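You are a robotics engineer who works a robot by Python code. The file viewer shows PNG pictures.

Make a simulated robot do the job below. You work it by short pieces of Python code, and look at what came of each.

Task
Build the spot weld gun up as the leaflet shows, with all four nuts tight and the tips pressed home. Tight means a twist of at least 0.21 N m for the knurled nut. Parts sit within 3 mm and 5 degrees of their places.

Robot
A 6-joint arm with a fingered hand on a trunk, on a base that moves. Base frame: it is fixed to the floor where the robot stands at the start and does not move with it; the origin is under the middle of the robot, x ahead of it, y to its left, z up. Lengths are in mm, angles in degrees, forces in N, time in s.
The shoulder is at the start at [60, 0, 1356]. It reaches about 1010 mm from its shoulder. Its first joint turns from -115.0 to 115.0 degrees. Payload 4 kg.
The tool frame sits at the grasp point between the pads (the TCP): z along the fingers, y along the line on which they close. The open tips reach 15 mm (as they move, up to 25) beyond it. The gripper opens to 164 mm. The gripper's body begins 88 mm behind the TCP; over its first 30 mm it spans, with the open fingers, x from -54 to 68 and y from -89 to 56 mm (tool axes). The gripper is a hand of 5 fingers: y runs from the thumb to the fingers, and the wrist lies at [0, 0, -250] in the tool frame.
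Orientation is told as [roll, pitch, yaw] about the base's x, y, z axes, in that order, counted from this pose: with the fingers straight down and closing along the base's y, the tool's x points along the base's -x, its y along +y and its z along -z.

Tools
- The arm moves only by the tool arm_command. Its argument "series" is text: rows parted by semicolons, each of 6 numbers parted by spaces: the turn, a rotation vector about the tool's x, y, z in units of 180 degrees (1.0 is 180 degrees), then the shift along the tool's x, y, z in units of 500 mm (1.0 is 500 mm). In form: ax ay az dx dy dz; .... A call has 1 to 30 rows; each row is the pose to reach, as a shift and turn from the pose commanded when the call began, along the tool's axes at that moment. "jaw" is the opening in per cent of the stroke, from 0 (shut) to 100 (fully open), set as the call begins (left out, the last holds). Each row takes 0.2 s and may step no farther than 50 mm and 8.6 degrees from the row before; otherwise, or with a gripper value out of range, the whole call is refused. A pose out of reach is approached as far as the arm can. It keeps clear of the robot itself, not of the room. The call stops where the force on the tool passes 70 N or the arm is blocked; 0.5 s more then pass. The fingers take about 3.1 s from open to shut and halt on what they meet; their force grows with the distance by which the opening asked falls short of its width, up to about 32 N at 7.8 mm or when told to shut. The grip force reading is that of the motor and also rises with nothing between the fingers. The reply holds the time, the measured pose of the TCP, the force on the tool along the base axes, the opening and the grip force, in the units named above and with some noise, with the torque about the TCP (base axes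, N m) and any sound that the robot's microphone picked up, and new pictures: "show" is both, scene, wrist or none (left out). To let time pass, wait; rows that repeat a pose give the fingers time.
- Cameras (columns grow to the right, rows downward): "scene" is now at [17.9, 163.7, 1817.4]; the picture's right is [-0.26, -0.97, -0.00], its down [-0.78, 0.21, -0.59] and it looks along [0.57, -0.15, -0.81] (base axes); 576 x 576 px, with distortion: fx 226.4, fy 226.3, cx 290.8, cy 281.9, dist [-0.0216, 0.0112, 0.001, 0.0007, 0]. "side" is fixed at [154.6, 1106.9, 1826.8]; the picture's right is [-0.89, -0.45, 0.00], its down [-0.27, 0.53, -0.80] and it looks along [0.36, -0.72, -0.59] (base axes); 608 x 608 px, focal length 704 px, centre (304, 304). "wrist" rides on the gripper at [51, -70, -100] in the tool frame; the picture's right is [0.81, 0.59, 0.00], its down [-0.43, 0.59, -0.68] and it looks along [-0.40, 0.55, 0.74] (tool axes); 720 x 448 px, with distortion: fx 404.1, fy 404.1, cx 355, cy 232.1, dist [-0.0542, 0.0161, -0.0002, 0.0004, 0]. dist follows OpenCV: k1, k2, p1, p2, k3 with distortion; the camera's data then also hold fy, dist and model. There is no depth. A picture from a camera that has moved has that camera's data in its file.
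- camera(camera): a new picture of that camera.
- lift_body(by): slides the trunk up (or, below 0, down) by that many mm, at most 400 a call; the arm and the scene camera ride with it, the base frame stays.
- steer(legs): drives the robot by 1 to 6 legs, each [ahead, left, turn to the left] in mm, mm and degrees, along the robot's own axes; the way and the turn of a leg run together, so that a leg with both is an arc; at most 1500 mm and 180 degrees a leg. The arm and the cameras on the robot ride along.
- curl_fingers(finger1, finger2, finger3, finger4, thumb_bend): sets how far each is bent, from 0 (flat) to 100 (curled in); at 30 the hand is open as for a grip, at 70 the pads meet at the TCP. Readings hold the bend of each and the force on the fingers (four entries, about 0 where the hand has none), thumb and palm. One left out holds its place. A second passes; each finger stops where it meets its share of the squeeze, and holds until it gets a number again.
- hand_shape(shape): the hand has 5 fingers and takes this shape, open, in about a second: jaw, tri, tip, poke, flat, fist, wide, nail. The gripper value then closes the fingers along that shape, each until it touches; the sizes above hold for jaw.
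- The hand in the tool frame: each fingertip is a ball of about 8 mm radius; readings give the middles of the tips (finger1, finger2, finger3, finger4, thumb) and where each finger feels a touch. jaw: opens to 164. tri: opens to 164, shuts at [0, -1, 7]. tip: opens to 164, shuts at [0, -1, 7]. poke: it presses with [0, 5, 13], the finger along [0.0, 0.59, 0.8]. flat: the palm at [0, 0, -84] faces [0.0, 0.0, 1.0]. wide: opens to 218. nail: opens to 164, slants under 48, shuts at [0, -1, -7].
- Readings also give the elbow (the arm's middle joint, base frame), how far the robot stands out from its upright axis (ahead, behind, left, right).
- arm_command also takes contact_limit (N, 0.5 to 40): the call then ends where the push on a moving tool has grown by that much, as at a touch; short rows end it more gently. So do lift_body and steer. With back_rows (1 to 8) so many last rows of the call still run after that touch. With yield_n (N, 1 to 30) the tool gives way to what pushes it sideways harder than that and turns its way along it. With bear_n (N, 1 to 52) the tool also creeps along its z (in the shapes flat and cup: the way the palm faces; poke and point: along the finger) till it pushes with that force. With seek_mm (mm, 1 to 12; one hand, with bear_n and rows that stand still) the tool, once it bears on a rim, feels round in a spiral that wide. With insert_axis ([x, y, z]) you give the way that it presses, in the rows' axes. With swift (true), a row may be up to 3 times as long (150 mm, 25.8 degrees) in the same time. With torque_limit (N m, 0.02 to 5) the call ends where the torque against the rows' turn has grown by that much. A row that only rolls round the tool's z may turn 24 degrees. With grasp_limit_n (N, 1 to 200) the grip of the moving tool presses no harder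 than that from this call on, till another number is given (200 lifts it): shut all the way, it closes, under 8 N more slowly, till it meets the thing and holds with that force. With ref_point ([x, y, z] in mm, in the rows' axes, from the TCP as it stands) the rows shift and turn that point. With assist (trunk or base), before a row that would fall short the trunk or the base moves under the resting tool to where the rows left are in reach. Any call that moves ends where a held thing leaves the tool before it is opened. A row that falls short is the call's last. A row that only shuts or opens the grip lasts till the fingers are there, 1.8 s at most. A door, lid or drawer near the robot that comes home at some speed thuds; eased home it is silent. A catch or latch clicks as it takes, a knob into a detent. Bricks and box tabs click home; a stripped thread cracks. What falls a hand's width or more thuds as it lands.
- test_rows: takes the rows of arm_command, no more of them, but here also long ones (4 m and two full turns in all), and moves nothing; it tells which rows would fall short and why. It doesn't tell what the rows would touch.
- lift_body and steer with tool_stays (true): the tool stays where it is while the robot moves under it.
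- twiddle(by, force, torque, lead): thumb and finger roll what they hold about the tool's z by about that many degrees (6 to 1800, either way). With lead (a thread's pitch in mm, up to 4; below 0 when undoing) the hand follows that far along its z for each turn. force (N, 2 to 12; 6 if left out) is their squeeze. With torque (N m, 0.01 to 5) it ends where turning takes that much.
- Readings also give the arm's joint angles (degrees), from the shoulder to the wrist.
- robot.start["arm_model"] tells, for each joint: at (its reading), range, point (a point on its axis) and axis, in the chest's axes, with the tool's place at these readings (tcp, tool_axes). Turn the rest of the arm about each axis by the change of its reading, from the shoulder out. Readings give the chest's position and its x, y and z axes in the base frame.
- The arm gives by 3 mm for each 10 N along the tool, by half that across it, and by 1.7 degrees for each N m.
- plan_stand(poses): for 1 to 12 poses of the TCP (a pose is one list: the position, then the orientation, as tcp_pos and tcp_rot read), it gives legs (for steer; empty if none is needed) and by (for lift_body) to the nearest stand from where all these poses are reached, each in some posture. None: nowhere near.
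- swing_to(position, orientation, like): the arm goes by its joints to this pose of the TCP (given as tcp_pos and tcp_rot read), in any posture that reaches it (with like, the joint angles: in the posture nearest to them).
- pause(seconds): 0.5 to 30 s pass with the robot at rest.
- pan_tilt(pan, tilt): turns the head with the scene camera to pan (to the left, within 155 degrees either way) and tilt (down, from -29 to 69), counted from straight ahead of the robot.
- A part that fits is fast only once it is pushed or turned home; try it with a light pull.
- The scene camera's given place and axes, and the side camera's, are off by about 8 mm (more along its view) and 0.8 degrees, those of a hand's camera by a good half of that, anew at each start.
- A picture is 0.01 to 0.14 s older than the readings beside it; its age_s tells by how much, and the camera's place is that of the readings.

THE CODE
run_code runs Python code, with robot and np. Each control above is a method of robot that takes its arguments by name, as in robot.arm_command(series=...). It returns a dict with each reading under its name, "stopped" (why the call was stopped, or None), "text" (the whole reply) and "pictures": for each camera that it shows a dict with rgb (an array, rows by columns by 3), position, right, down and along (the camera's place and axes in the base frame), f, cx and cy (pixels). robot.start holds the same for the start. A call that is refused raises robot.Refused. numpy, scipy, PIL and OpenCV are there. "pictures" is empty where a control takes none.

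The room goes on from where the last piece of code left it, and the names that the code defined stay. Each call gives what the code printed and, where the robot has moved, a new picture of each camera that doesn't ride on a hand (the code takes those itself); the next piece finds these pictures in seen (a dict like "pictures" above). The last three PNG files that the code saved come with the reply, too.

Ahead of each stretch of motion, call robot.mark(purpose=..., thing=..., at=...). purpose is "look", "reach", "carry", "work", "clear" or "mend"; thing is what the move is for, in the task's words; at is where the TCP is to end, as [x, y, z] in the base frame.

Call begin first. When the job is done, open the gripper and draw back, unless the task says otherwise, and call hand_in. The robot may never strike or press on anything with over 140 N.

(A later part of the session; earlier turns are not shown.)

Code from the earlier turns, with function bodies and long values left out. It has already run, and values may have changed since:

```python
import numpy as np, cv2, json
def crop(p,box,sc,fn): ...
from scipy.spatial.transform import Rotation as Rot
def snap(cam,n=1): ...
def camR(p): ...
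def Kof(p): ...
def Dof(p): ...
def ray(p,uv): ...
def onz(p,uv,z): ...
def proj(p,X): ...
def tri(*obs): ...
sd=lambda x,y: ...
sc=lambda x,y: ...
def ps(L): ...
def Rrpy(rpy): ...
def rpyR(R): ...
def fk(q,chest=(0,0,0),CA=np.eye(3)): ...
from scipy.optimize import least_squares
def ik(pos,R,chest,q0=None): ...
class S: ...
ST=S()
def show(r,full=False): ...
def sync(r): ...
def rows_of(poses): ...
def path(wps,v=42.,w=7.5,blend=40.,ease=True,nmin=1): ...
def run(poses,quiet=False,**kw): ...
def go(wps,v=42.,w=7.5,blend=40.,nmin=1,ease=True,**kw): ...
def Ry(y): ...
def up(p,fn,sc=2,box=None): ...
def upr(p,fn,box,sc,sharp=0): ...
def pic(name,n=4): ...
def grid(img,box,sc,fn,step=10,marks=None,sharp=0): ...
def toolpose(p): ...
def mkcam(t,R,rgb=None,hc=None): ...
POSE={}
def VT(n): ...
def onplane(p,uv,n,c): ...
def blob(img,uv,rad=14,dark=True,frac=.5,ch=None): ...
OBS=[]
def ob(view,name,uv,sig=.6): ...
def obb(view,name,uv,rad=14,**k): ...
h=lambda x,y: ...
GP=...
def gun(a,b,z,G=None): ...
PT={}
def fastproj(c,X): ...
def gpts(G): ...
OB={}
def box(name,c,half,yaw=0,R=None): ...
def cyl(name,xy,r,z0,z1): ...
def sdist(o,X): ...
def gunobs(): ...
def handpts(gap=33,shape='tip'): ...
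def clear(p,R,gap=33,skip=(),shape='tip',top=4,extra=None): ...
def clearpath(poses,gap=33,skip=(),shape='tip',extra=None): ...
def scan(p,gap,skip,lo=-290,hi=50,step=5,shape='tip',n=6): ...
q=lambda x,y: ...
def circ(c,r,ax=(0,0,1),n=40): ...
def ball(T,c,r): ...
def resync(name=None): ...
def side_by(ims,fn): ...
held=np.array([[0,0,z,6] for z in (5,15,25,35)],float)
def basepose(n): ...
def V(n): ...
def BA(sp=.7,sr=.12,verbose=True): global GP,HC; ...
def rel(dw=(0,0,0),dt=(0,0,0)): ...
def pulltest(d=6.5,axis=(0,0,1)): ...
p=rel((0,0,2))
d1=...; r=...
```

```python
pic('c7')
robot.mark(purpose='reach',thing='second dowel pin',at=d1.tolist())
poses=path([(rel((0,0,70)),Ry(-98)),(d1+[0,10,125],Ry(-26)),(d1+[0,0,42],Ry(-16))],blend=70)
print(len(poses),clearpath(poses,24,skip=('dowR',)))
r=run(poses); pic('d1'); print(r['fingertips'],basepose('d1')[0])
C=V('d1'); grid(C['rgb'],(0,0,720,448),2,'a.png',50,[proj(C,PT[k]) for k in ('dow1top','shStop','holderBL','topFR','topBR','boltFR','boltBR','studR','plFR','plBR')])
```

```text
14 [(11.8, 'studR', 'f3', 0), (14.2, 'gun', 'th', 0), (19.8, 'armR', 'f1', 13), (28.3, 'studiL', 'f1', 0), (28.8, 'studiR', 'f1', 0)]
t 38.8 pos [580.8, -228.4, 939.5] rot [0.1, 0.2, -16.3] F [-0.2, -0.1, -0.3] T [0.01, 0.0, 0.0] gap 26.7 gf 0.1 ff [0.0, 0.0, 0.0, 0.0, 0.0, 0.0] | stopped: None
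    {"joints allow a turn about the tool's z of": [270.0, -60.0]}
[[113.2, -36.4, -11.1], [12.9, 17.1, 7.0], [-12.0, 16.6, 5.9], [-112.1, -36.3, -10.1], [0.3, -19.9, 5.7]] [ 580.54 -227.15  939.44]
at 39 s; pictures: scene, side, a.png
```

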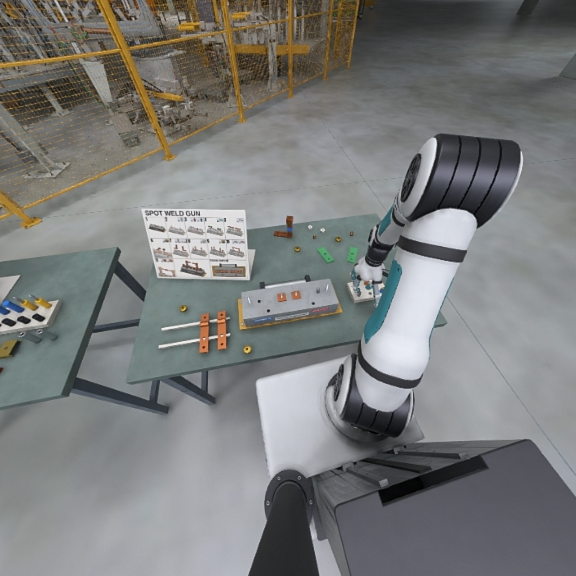

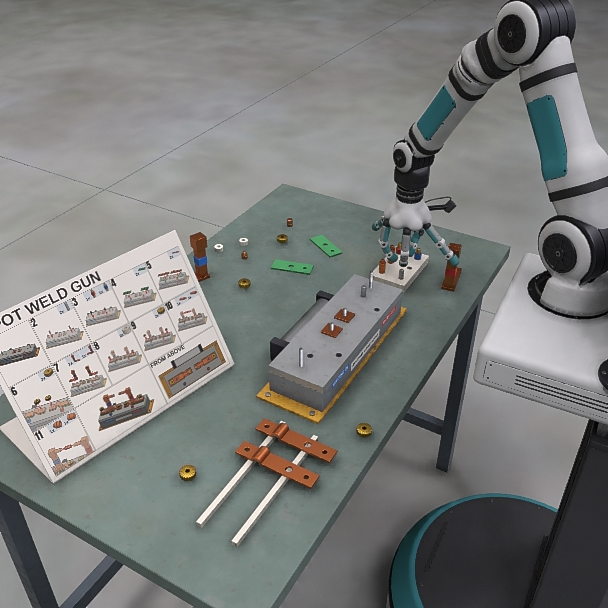

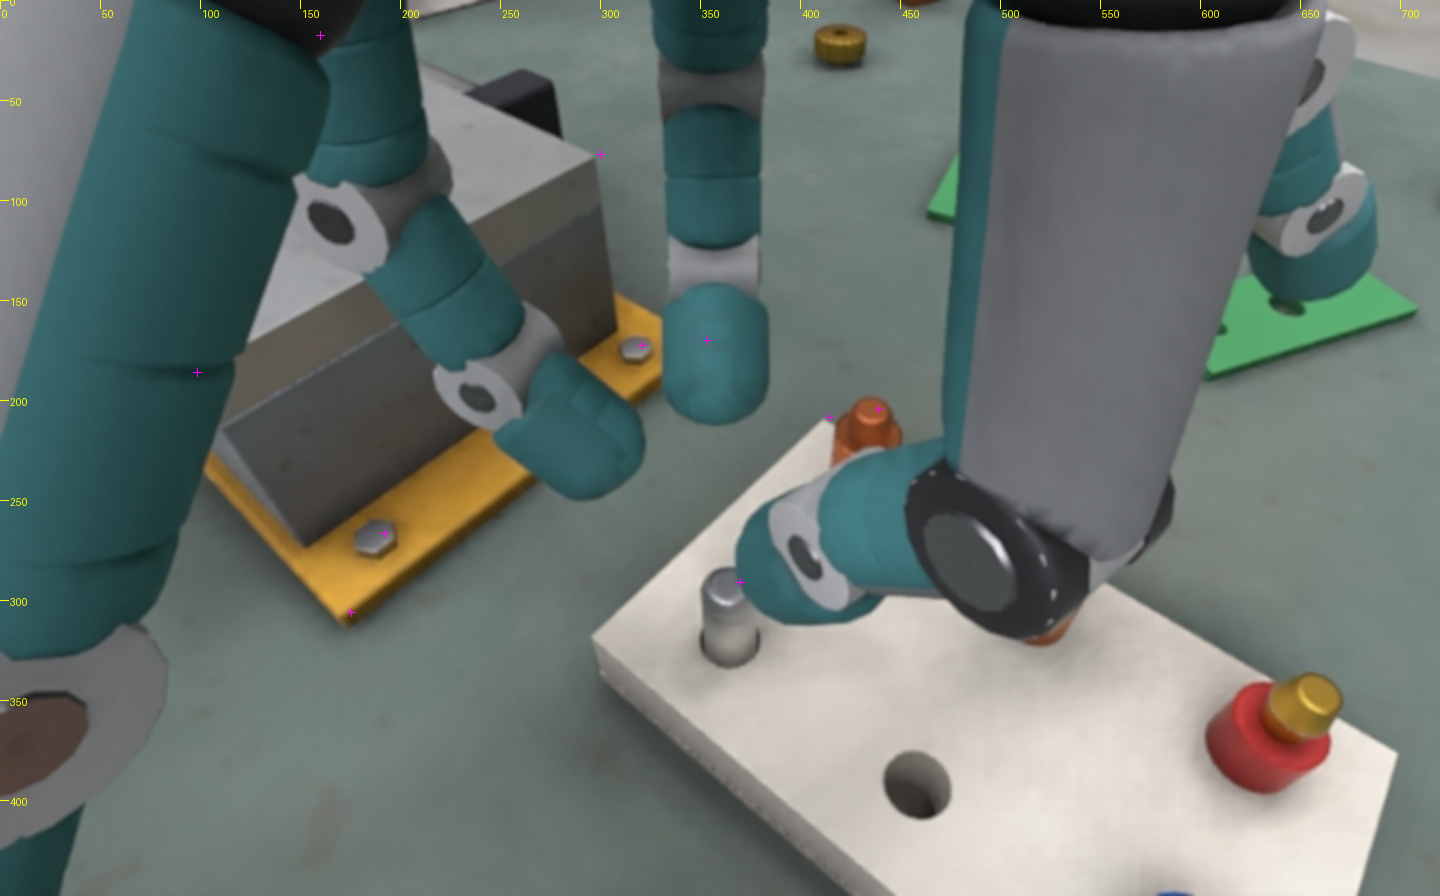

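```python
for n,uv in dict(dow1top=(727,587),shStop=(871,411),holderBL=(824,420),topBR=(598,155),boltFR=(375,535),boltBR=(635,347),plFR=(343,616),nutC=(840,37),holderBR=(1398,752),fitRtop=(1318,694),dow1base=(730,642),dow2base=(917,785)).items(): ob('d1',n,h(*uv),.7)
for n,uv in dict(holderBR=(790,359),dow1base=(514,788),dow2base=(718,660)).items(): ob('c1',n,h(*uv),.7)
BA()
t,R=POSE['d1']; print(t,rpyR(R),'dowel in tool',R.T@(PT['dow1top']-t))
```

```text
cost 34.2 n 122 HC [-0.07 -3.51  0.06 -0.14  0.23  0.39] +- [0.77 0.82 3.96 0.11 0.09 0.11]
{'x': 614.85, 'y': 59.44, 'z': 923.09, 'yaw': -3.35, 'hole': 114.68, 'fit': 84.54, 'fitb': 47.05, 'stud': 149.7, 'studz': 43.98, 'si': 27.91, 'siz': 22.23, 'L': 179.2, 'W': 60.02, 'bL': 192.49, 'bW': 50.03, 'bz': -62.42, 'pL': 204.38, 'pW': 69.28, 'pz': -66.7, 'pad': 15.57, 'padz': 4.6, 'boff': -4.64, 'padb': 16.8, 'poff': 0.19} [0.71 0.76 4.   0.1 ]
  a1 [-0.2   0.12 -0.14  0.02  0.04  0.01]
  b1 [-0.31  0.02 -0.27  0.06  0.02 -0.04]
  b2 [-0.42 -0.4   0.29  0.02  0.08 -0.07]
  c1 [ 0.    1.28  0.13  0.   -0.03  0.03]
  c2 [-0.31 -0.44 -0.    0.   -0.    0.  ]
  c4 [ 1.4  -0.14 -0.02 -0.02 -0.03 -0.03]
  d1 [ 0.49 -0.52 -0.18  0.01 -0.06  0.01]
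  w0 [-0.24  0.35  0.19  0.05 -0.03  0.06]
{'s1a': [632.4, 328.7, 866.7], 's2a': [636.3, 393.6, 866.5], 'g1big': [849.8, -176.7, 855.0], 'nutC': [911.7, -55.3, 863.3], 'bush2': [1014.9, -220.9, 859.8], 'g1small': [798.7, -171.8, 868.5], 'nutD': [1021.6, -343.7, 810.1], 'armRs': [483.1, -338.4, 858.4], 'armRcorner': [501.0, -354.3, 858.5], 'dow1top': [582.1, -229.4, 895.3], 'holderBL': [654.4, -208.3, 870.6], 'shStop': [632.7, -232.0, 906.7], 'dow2top': [578.6, -279.0, 896.8], 'holderBR': [644.7, -357.9, 872.5], 'dow1base': [582.8, -229.2, 870.6], 'dow2base': [579.2, -279.2, 872.0]}
large: {('b1', 'padLBL'): [-0.0, -2.0], ('b1', 'padLFR'): [0.0, 2.0], ('b2', 'padLFR'): [-1.7, -0.9]}
[ 581.03 -227.67  939.26] [  0.08   0.18 -16.32] dowel in tool [-1.68 -1.43 43.95]
at 39 s; pictures: none, as the robot has not moved
```

```python
gunobs()
ST.p=POSE['d1'][0].copy(); g=PT['dow1top'].copy(); g[2]=895.5
poses=path([(g+[0,0,24],ST.R),(g,ST.R)],v=18,blend=16)
print(clearpath(poses,24,skip=('dow1',)))
r=run(poses,contact_limit=5)
assert r['stopped'] is None
r=run([(ST.p,ST.R)],jaw=0,grasp_limit_n=25); pic('d2')
assert 7<r['finger_gap']<12
del OB['dow1']
hL=gun(115,0,0)
robot.mark(purpose='carry',thing='second dowel pin',at=[hL[0],hL[1],hL[2]+24])
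def chain(first,wps,**k):
    sp=(ST.p,ST.R); ST.p,ST.R=first[-1]; out=first+path(wps,**k); ST.p,ST.R=sp; return out
p0=ST.p.copy()
poses=chain(path([(p0+[0,0,30],ST.R)],v=15,ease=False),[(p0+[0,10,135],Ry(-25)),(hL+[0,-40,107],Ry(-95)),(hL+[0,0,75],Ry(-100)),(hL+[0,0,53],Ry(-100))],blend=60)
print(len(poses),clearpath(poses,10,extra=held,skip=('holder','table')))
r=run(poses); pic('d3')
C=V('d3'); grid(C['rgb'],(0,0,720,448),2,'b.png',50,[proj(C,PT[k]) for k in ('holeL','holeBlue','studL','studiL','studiR','topBL','topFL','padLBL','padLFL','padLFR','padLBR')])
def contrast(img,lo=50,g=2.2): return np.clip((img.astype(float)-lo)*g,0,255).astype(np.uint8)
T=VT('d3');grid(contrast(C['rgb']),(310,200,410,330),8,'a.png',10,[proj(T,circ((0,0,0),4)),proj(T,circ((0,0,40),4)),proj(T,circ((0,0,38),6))])
```

```text
[(9.0, 'holder', 'f2', 3), (14.4, 'shL', 'f4', 3), (17.1, 'shS', 'f3', 3), (18.1, 'armR', 'cam', 3)]
t 41.0 pos [581.8, -231.2, 894.3] rot [0.1, 0.2, -16.3] F [0.0, 0.3, -0.2] T [-0.01, -0.02, 0.02] gap 26.7 gf 0.1 ff [0.1, 0.0, 0.0, 0.0, 0.0, 0.1] | stopped: None
    {"joints allow a turn about the tool's z of": [270.0, -60.0]}
t 42.5 pos [581.6, -231.0, 894.4] rot [0.1, 0.2, -16.3] F [0.7, -0.4, -0.2] T [0.0, 0.02, 0.01] gap 7.2 gf 25.1 ff [0.0, 14.9, 14.9, 0.0, 24.0, 0.0] | stopped: None
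    {'mean force': [-0.09, 0.11, 0.18], 'touch': [None, [3.0, 5.3, 6.0], [-3.6, 6.1, 6.4], None, [-0.3, -4.8, 5.5]], "joints allow a turn about the tool's z of": [270.0, -60.0]}
17 [(12.0, 'gun', 'held', 16), (16.4, 'shL', 'f4', 0), (18.1, 'shS', 'f3', 0), (18.1, 'studL', 'f2', 16), (19.7, 'armR', 'f1', 0)]
t 47.0 pos [622.8, 174.6, 976.9] rot [-0.4, 0.1, -100.2] F [0.0, 0.6, -0.5] T [-0.01, -0.02, -0.01] gap 7.7 gf 24.8 ff [0.0, 15.0, 14.9, 0.0, 23.1, 0.1] | stopped: None
    {'touch': [None, [2.7, 5.0, 5.5], [-5.5, 6.0, 6.0], None, [0.1, -4.5, 6.6]], "joints allow a turn about the tool's z of": [140.0, -200.0]}
at 47 s; pictures: scene, side, b.png, a.png
```

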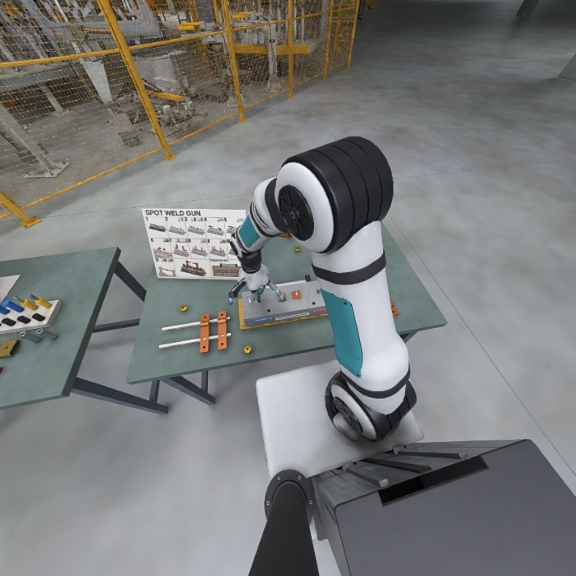

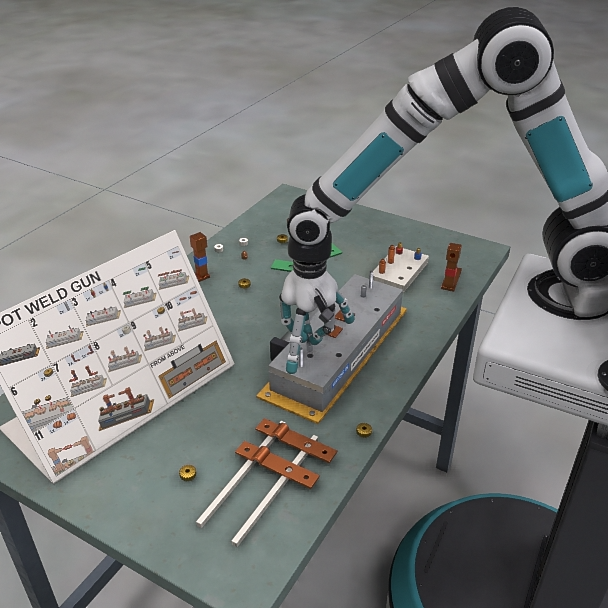

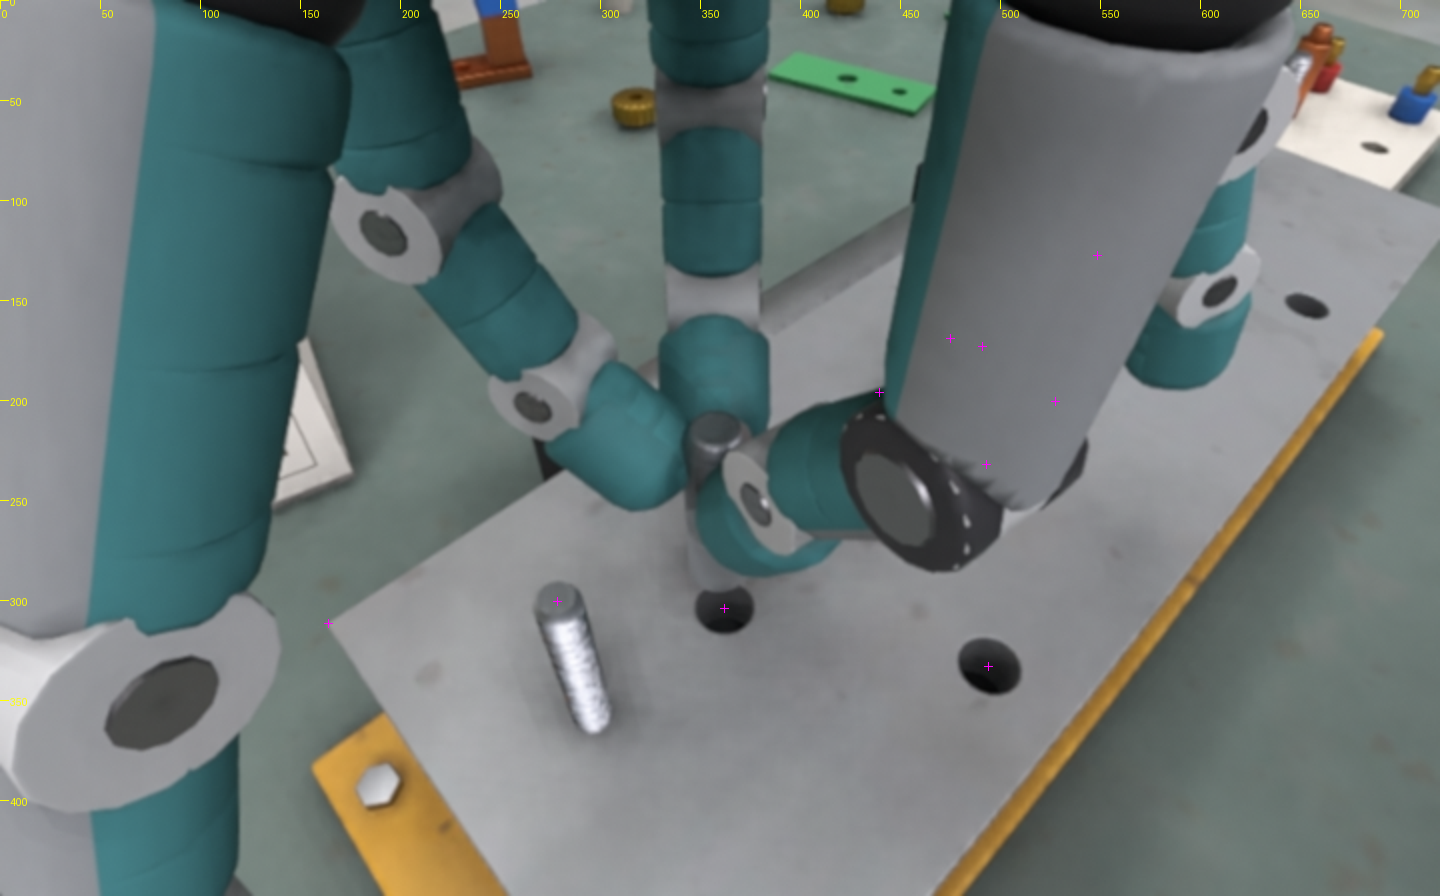

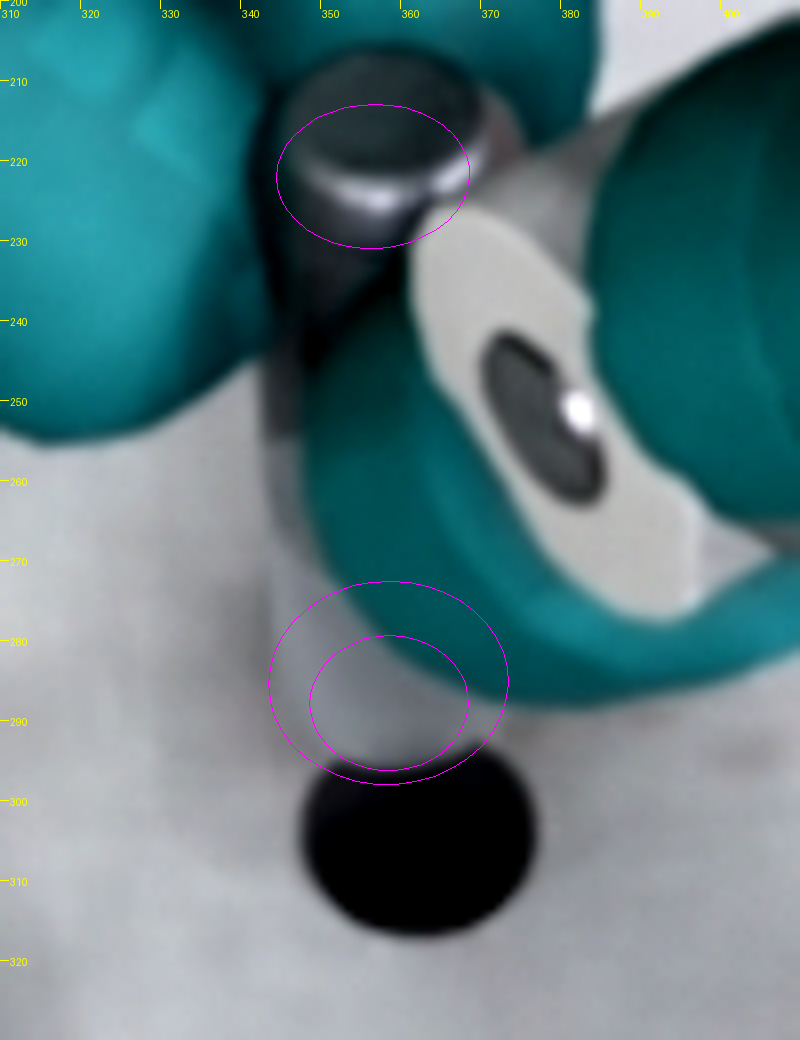

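```python
def localize(v,sp=.8,sr=.15):
    os_=[o for o in OBS if o[0]==v and o[1] in PT]; t0,R0=basepose(v)
    X=np.array([PT[o[1]] for o in os_]);U=np.array([o[2] for o in os_]);sg=np.array([o[3] for o in os_])[:,None]
    def ps(x): return t0+x[:3],Rot.from_rotvec(np.radians(x[3:])).as_matrix()@R0
    def f(x): return np.r_[((fastproj(mkcam(*ps(x)),X)-U)/sg).ravel(),x[:3]/sp,x[3:]/sr]
    s=least_squares(f,np.zeros(6),loss='soft_l1',f_scale=2); POSE[v]=ps(s.x)
    print(v,'corr',s.x,'res',{o[1]:e.round(1).tolist() for o,e in zip(os_,fastproj(V(v),X)-U)}); print('  pose',POSE[v][0],rpyR(POSE[v][1]))
    return POSE[v]
ob('d3','holeL',(362.3,304.1),.4); obb('d3','holeBlue',h(989,666),22); obb('d3','holeRed',h(1306,305),16)
for n,uv in dict(studL=(558,599),topBL=(329,625),boltBL=(378,783),plBL=(312,766),nutC=(636,97),plFR=(1384,331)).items(): ob('d3',n,h(*uv),.7)
for n,uv in dict(g1big=(847,78),g1small=(899,91)).items(): obb('d3',n,h(*uv),8)
PT.pop('g1small');PT.pop('nutD')
t,R=localize('d3')
e=R.T@(PT['holeL']-t); print('hole in tool',e)
ST.p=t.copy()
p1=rel((0,0,-12),(e[0],e[1],0)); p2=p1.copy(); p2[2]=944
r=go([(p1,ST.R),(p2,ST.R)],v=5,blend=4,contact_limit=6)
if r['tcp_pos'][2]<955:
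    robot.mark(purpose='work',thing='second dowel pin',at=[hL[0],hL[1],945])
    r=run([(ST.p,ST.R)]*7,bear_n=16)
```

```text
d3 holeBlue [494.84 333.61] [25.8 32.2] [0.34 0.61]
d3 holeRed [653.54 153.28] [10.1 22.4] [0.54 0.78]
d3 g1big [423.89  39.26] [ 3.8 10.2] [0.39 0.26]
d3 g1small [449.84  45.93] [3.5 7.4] [0.34 0.43]
d3 corr [ 0.27 -0.22 -0.67  0.11 -0.07  0.05] res {'holeL': [0.2, 0.2], 'holeBlue': [0.3, -0.6], 'holeRed': [-0.5, 0.1], 'studL': [-0.8, 1.1], 'topBL': [-0.6, -0.9], 'boltBL': [0.5, 0.8], 'plBL': [-0.3, 0.4], 'nutC': [0.2, 0.9], 'plFR': [-0.4, 0.6], 'g1big': [0.6, -0.3]}
  pose [622.97 174.59 975.93] [  -0.37    0.21 -100.13]
hole in tool [-1.11 -0.94 52.85]
t 48.6 pos [622.1, 171.7, 964.6] rot [-0.4, 0.1, -100.2] F [-0.6, 0.6, 0.7] T [0.06, 0.0, -0.05] gap 7.9 gf 25.1 ff [0.0, 15.8, 15.7, 0.0, 24.8, 0.1] | stopped: stopped in row 5: the force on the tool changed by as much as was asked; the commanded pose now lies on the row's line, as far along as the tool got
    {'touch': [None, [2.4, 4.8, 6.2], [-3.7, 6.3, 5.7], None, [0.2, -5.2, 5.8]], "joints allow a turn about the tool's z of": [140.0, -200.0], 'stopped in row 5': "the force on the tool changed by as much as was asked; the commanded pose now lies on the row's line, as far along as the tool got"}
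at 49 s; pictures: scene, side
```

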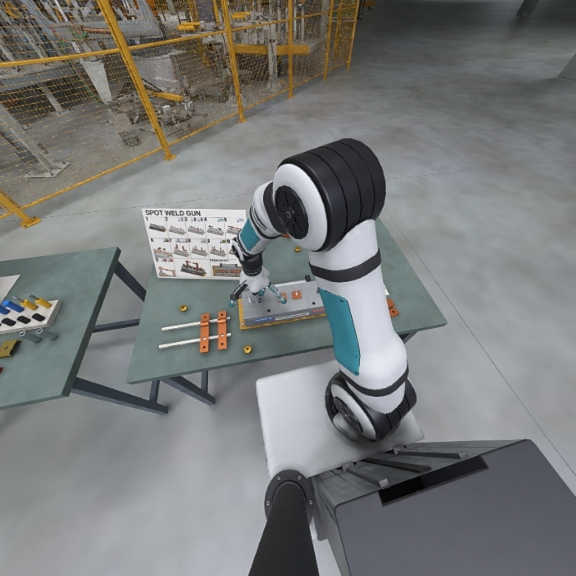

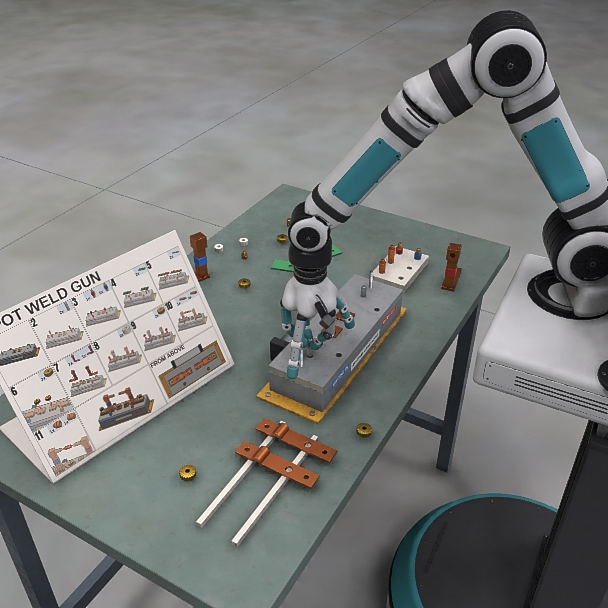

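```python
pic('d4'); C=V('d4')
obb('d4','holeBlue',proj(C,PT['holeBlue'])[0],24); obb('d4','holeRed',proj(C,PT['holeRed'])[0],16)
t,R=localize('d4'); C=V('d4'); print('hole in tool',R.T@(PT['holeL']-t))
side_by([grid(contrast(C['rgb'],30,2.4),(310,200,410,330),7,None,10),grid(contrast(C['rgb'],30,2.4),(310,200,410,330),7,None,10,[proj(C,circ(PT['holeL'],6.3))])],'a.png')
```

```text
d4 holeBlue [499.86 319.63] [26.8 34.5] [ 2.65 -3.29]
d4 holeRed [663.47 136.14] [10.5 24.1] [ 3.23 -3.67]
d4 corr [ 0.15  0.65 -1.75  0.18 -0.05  0.05] res {'holeBlue': [0.0, 0.0], 'holeRed': [-0.1, 0.1]}
  pose [622.55 172.58 962.33] [  -0.41    0.28 -100.11]
hole in tool [ 0.96 -0.94 39.26]
at 49 s; pictures: a.png
```

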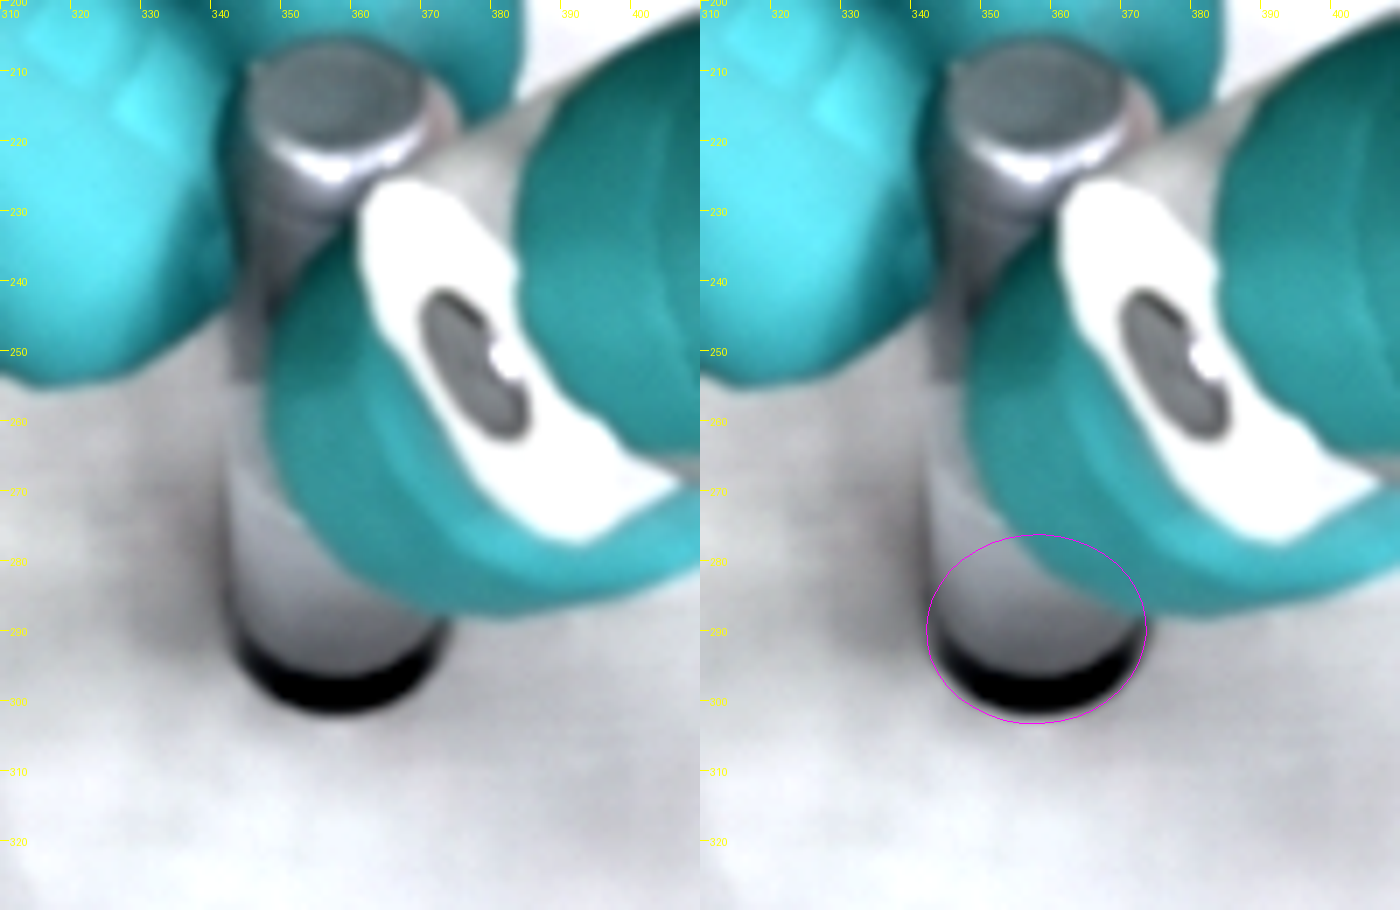

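```python
robot.mark(purpose='work',thing='second dowel pin',at=[621.6,174.2,945])
r=run([(rel(dt=(1.1,-1.5,0)),ST.R)])
r=run([(ST.p,ST.R)]*4,bear_n=16,seek_mm=3); print(r['text']); pic('d5')
grid(contrast(V('d5')['rgb'],30,2),(280,180,440,330),6,'a.png',10)
```

```text
t 49.2 pos [620.1, 173.0, 963.3] rot [-0.4, 0.1, -100.2] F [-0.1, -0.4, -0.1] T [0.0, -0.02, 0.02] gap 7.9 gf 24.9 ff [0.0, 15.2, 16.0, 0.0, 24.0, 0.0] | stopped: None
    {'touch': [None, [3.1, 5.0, 6.7], [-4.7, 5.9, 6.6], None, [0.1, -4.6, 6.1]], "joints allow a turn about the tool's z of": [140.0, -200.0]}
t 53.5 pos [622.6, 175.2, 947.3] rot [-1.4, -0.4, -100.1] F [-0.9, 1.2, 1.4] T [0.05, 0.02, -0.03] gap 8.6 gf 25.4 ff [0.1, 14.8, 16.0, 0.0, 25.4, 0.0] | stopped: stopped in row 4: it sank and bears again, or is held from two sides; the commanded pose is now the measured one
    {'mean force': [-0.5, 0.87, 5.82], 'touch': [None, [3.5, 5.3, 6.2], [-5.2, 5.2, 6.5], None, [0.2, -4.7, 6.3]], "joints allow a turn about the tool's z of": [140.0, -200.0], 'the tool went since the first touch': [0.3, 1.6, -10.1], 'heard': 'snap', 'stopped in row 4': 'it sank and bears again, or is held from two sides; the commanded pose is now the measured one'}
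t: 53.5
tcp_pos: [622.6, 175.2, 947.3]
tcp_rot: [-1.4, -0.4, -100.1]
ft_force: [-0.9, 1.2, 1.4]
mean force: [-0.5, 0.87, 5.82]
torque: [0.05, 0.02, -0.03]
finger_gap: 8.6
gripper_force: 25.4
shape: tip
bend: [23.0, 69.0, 69.0, 27.0, 68.0]
finger forces: [0.1, 14.8, 16.0, 0.0, 25.4, 0.0]
fingertips: [[93.9, -30.8, 3.1], [6.3, 7.8, 5.7], [-6.5, 9.9, 5.5], [-89.3, -29.1, 4.9], [-0.6, -9.5, 6.6]]
touch: [-, [3.5, 5.3, 6.2], [-5.2, 5.2, 6.5], -, [0.2, -4.7, 6.3]]
joint angles: [-22.0, 26.7, 0.0, 117.3, 0.7, 37.2, 31.5]
elbow: [374.9, 72.1, 1499.7]
joints allow a turn about the tool's z of: [140.0, -200.0]
the tool went since the first touch: [0.3, 1.6, -10.1]
trunk travel left (down, up): [-733.0, 257.0]
robot x, y, heading: [139.8, -1.0, 0.3]
stands out: [549.0, 328.0, 308.0, 308.0]
chest position: [138.7, 1.6, 1205.8]
chest axes: [[1.0, 0.0001, -0.001], [-0.0001, 1.0, -0.0015], [0.001, 0.0015, 1.0]]
head pan, tilt: [-14.9, 53.9]
heard: snap
stopped in row 4: it sank and bears again, or is held from two sides; the commanded pose is now the measured one
at 54 s; pictures: scene, side, a.png
```

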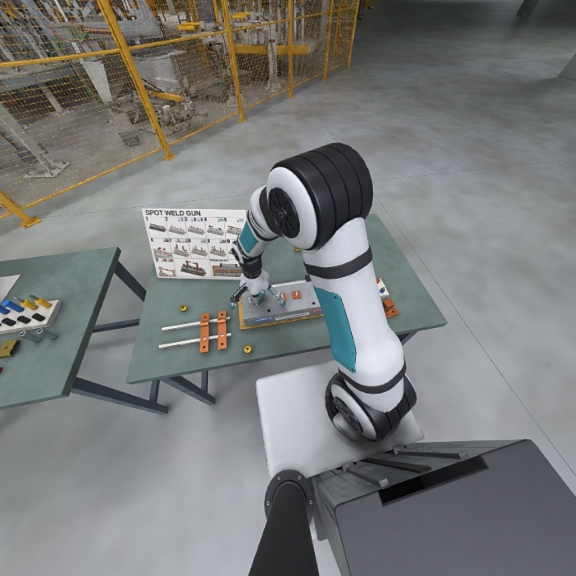

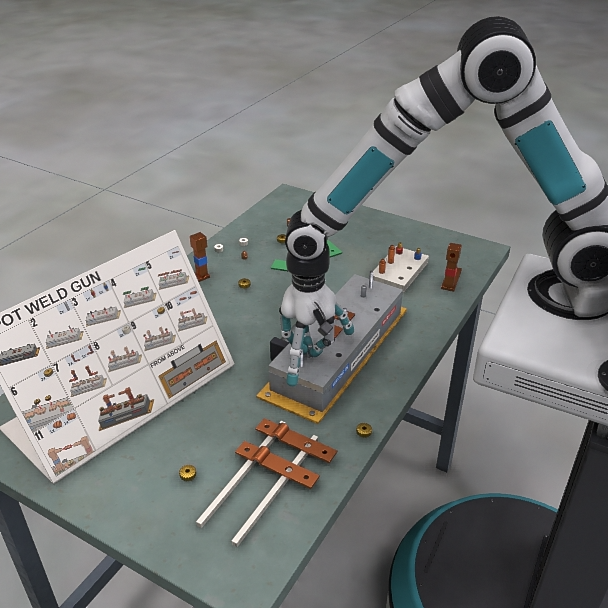

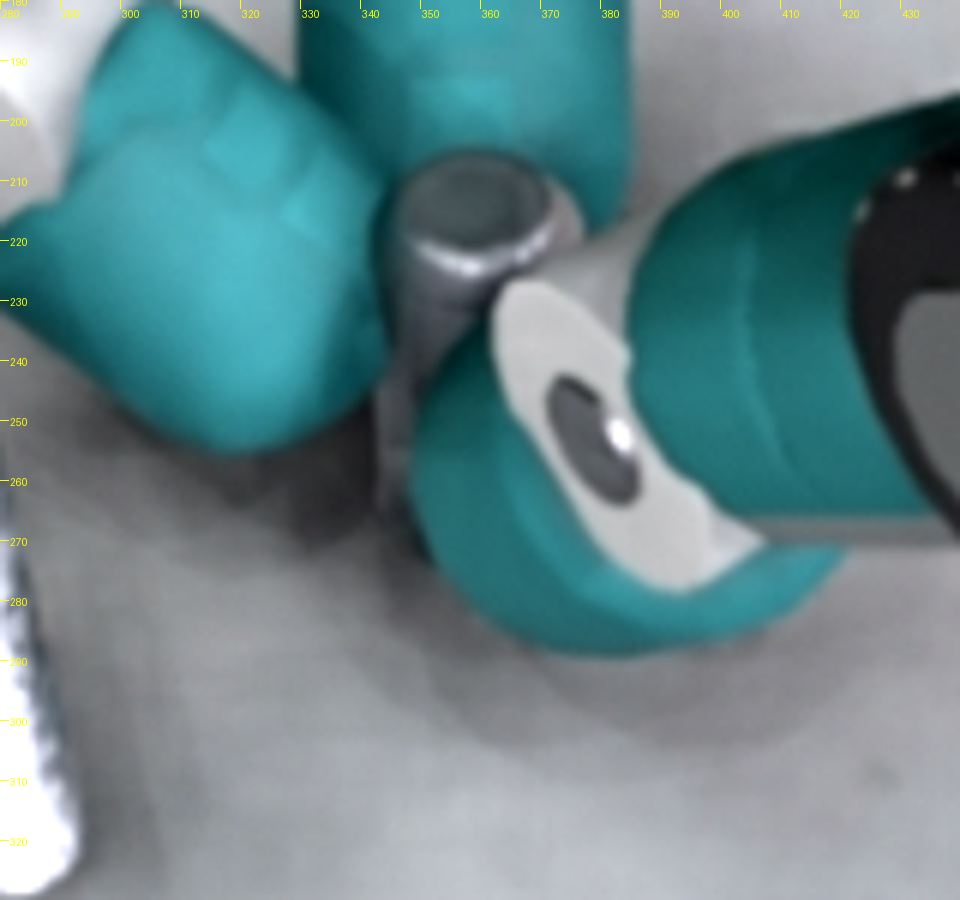

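```python
p=rel((0,0,2.5)); r=run([(p,ST.R)]*3)
if r['mean force'][2]<-2:
    cyl('dowL',gun(115,0,0),6,GP['z'],GP['z']+25)
    robot.mark(purpose='clear',thing='second dowel pin',at=[622,174,1010])
    r=run([(ST.p,ST.R)],jaw=19)
BA(verbose=False)
def rev(C,xy,prof,ax=(0,0,1)):
    return [proj(C,circ((xy[0],xy[1],z),r_,ax)) for r_,z in prof]
zH=871.5
prof=[(9.5,zH),(9.5,zH+14),(4.5,zH+14),(5.5,zH+22),(4,zH+28)]
a=grid(V('d1')['rgb'],(580,320,700,420),6,None,10,rev(V('d1'),(626.3,-332.5),prof))
b=grid(V('c2')['rgb'],(400,130,500,230),6,None,10,rev(V('c2'),(576.3,-329.5),prof))
side_by([a,b],'a.png')
```

```text
t 54.3 pos [620.0, 174.8, 947.9] rot [-1.4, -0.4, -100.1] F [0.1, -0.4, -4.6] T [0.0, 0.0, 0.02] gap 8.0 gf 24.7 ff [0.0, 13.4, 15.6, 0.0, 21.7, 0.0] | stopped: None
    {'mean force': [-0.24, -0.48, -4.11], 'touch': [None, [2.8, 4.6, 6.5], [-4.8, 4.6, 6.1], None, [0.3, -5.3, 5.5]], "joints allow a turn about the tool's z of": [140.0, -200.0]}
t 56.9 pos [619.8, 175.2, 947.9] rot [-1.4, -0.4, -100.1] F [-0.2, 0.3, -0.6] T [-0.04, -0.02, 0.01] gap 31.4 gf 0.0 ff [0.1, 0.0, 0.1, 0.0, 0.1, 0.1] | stopped: None
    {'mean force': [0.19, -0.61, -0.12], "joints allow a turn about the tool's z of": [140.0, -200.0]}
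cost 41.7 n 148 HC [-0.37 -3.72  0.12 -0.17  0.3   0.36] +- [0.71 0.8  3.96 0.11 0.08 0.1 ]
{'x': 614.67, 'y': 59.3, 'z': 923.34, 'yaw': -3.38, 'hole': 114.77, 'fit': 84.77, 'fitb': 47.17, 'stud': 149.52, 'studz': 44.08, 'si': 27.99, 'siz': 22.05, 'L': 179.3, 'W': 59.82, 'bL': 192.64, 'bW': 50.05, 'bz': -62.2, 'pL': 204.46, 'pW': 69.17, 'pz': -66.54, 'pad': 15.59, 'padz': 4.39, 'boff': -4.8, 'padb': 16.82, 'poff': 0.18} [0.64 0.69 3.99 0.09]
large: {('b1', 'padLBL'): [0.1, -2.0], ('b1', 'padLFR'): [0.2, 2.0], ('b2', 'padLFR'): [-1.8, -0.8]}
at 57 s; pictures: scene, side, a.png
```

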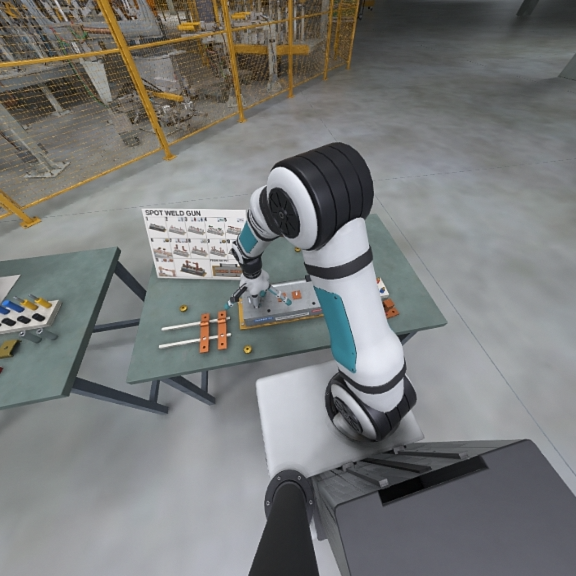

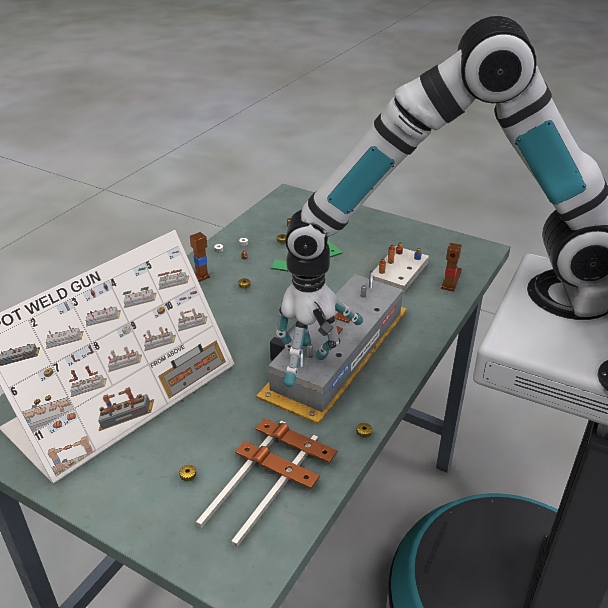

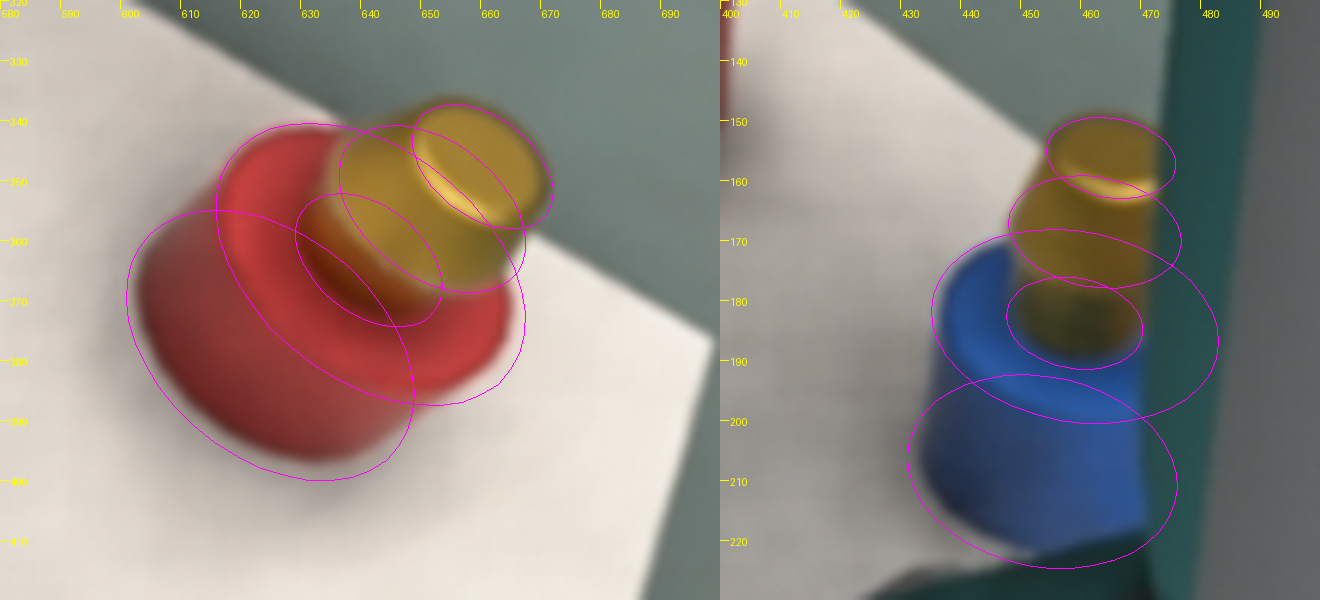

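```python
gunobs()
fB=np.array([576.2,-329.4,889.5]); fR=np.array([626.1,-332.4,889.5])
for n,p in (('fitB',fB),('fitR',fR)): cyl(n,p,9,871,886); cyl(n+'2',p,5.5,871,900)
cyl('shS',(632.7,-232),8,871,900);cyl('shS2',(632.7,-232),4.5,871,907);cyl('shL',(629.5,-282.2),8,871,915);cyl('shL2',(629.5,-282.2),4.5,871,922)
print('blue first');scan(fB,30,('fitB','fitB2','holder','table'))
print('red first');scan(fR,30,('fitR','fitR2','holder','table'))
print('blue second');scan(fB,30,('fitB','fitB2','fitR','fitR2','holder','table'))
print('red second');scan(fR,30,('fitB','fitB2','fitR','fitR2','holder','table'))
print('blue place');scan(gun(85,-47,17),30,('gun',),lo=-245,hi=95)
print('red place');scan(gun(-85,-47,17),30,('gun',),lo=-265,hi=75)
```

```text
blue first
    25 [(25.6, 'shL', 'f3'), (26.2, 'fitR', 'th')]
    -210 [(10.6, 'shL', 'th'), (11.6, 'shL2', 'th')]
    -165 [(10.1, 'shL2', 'f1'), (11.7, 'shL', 'f1')]
    -245 [(8.9, 'fitR2', 'th'), (9.3, 'shL', 'th')]
    -100 [(8.7, 'shL', 'f2'), (9.3, 'shL2', 'f2')]
    -25 [(7.1, 'shL', 'f3'), (7.2, 'shL2', 'f3')]
red first
    -140 [(17.0, 'shL', 'th'), (18.9, 'fitB', 'th')]
    -275 [(12.7, 'fitB', 'f2'), (13.0, 'fitB2', 'f2')]
    -5 [(10.6, 'shL', 'f2'), (14.1, 'shL2', 'f2')]
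    -70 [(5.6, 'fitB2', 'th'), (7.0, 'shL', 'f2')]
    -215 [(5.0, 'fitB2', 'f3'), (7.4, 'fitB', 'f3')]
    -250 [(-0.8, 'fitB2', 'f3'), (0.2, 'shS2', 'f4')]
blue second
    30 [(28.5, 'armR', 'f2'), (29.9, 'shL', 'f3')]
    -260 [(20.6, 'shL', 'th'), (22.9, 'shL2', 'th')]
    -115 [(19.8, 'shL', 'f2'), (22.0, 'shL2', 'f2')]
    -65 [(11.3, 'shL', 'f2'), (11.5, 'armR', 'f1')]
    -210 [(10.6, 'shL', 'th'), (11.6, 'shL2', 'th')]
    -165 [(10.1, 'shL2', 'f1'), (11.7, 'shL', 'f1')]
red second
    -235 [(21.7, 'shL', 'th'), (23.1, 'shS', 'f4')]
    -90 [(21.1, 'shL', 'f2'), (24.6, 'shL2', 'f2')]
    -275 [(20.6, 'shS', 'f4'), (21.6, 'shS2', 'f4')]
    -135 [(20.3, 'shL', 'th'), (23.8, 'shL2', 'th')]
    -5 [(10.6, 'shL', 'f2'), (14.1, 'shL2', 'f2')]
    50 [(-2.9, 'shL', 'f3'), (0.4, 'shL2', 'f3')]
blue place
    15 [(18.3, 'padL', 'th'), (20.2, 'studL', 'f3')]
    50 [(18.2, 'padL', 'th'), (18.9, 'studL', 'f4')]
    -200 [(18.0, 'padL', 'f2'), (20.9, 'studL', 'th')]
    -165 [(17.7, 'studL', 'f1'), (18.5, 'padL', 'f2')]
    -130 [(16.1, 'dowL', 'f2'), (17.1, 'studL', 'f1')]
    -65 [(13.5, 'studiR', 'f4'), (15.1, 'dowL', 'f2')]
red place
    -200 [(18.9, 'padR', 'th'), (19.0, 'studR', 'f2')]
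    15 [(18.6, 'padR', 'f3'), (19.6, 'studR', 'th')]
    -20 [(17.9, 'padR', 'f3'), (19.8, 'studR', 'f4')]
    -235 [(17.7, 'padR', 'th'), (21.1, 'studR', 'f1')]
    -55 [(15.1, 'studR', 'f4'), (16.2, 'dowR', 'f3')]
    -120 [(14.8, 'studR', 'f3'), (15.1, 'dowR', 'f3')]
at 57 s; pictures: none, as the robot has not moved
```

```python
ST.p=np.array([621.5,174.2,948.])
robot.mark(purpose='reach',thing='red water fitting',at=fR.tolist())
poses=path([(rel((0,0,62)),Ry(-102)),(fR+[0,25,118],Ry(-135)),(fR+[0,0,48],Ry(-138))],blend=80)
print(len(poses),clearpath(poses,31,skip=('dowL',)))
r=run(poses); pic('e1'); print(r['fingertips'],basepose('e1')[0])
prof=[(9,872),(9,886),(5.5,894),(4,900)]
C=V('e1'); grid(C['rgb'],(0,0,720,448),2,'a.png',50,[proj(C,PT[k]) for k in ('shStop','holderBR','dow2base','armRs','armRcorner')]+rev(C,fR,prof)+rev(C,fB,prof))
```

```text
16 [(13.6, 'gun', 'f2', 0), (18.6, 'studL', 'f2', 0), (24.7, 'studR', 'th', 8), (25.2, 'shL', 'th', 15), (26.0, 'shL2', 'th', 15)]
t 61.1 pos [626.8, -332.0, 937.3] rot [0.0, 0.3, -137.9] F [0.5, 1.8, -0.5] T [0.02, -0.02, -0.02] gap 31.5 gf 0.1 ff [0.0, 0.1, 0.0, 0.0, 0.0, 0.0] | stopped: None
    {"joints allow a turn about the tool's z of": [160.0, -180.0]}
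[[112.4, -36.5, -11.3], [13.1, 18.8, 6.7], [-14.8, 18.6, 6.9], [-111.8, -36.6, -11.4], [0.3, -25.0, 6.1]] [ 626.71 -331.22  937.31]
at 61 s; pictures: scene, side, a.png
```

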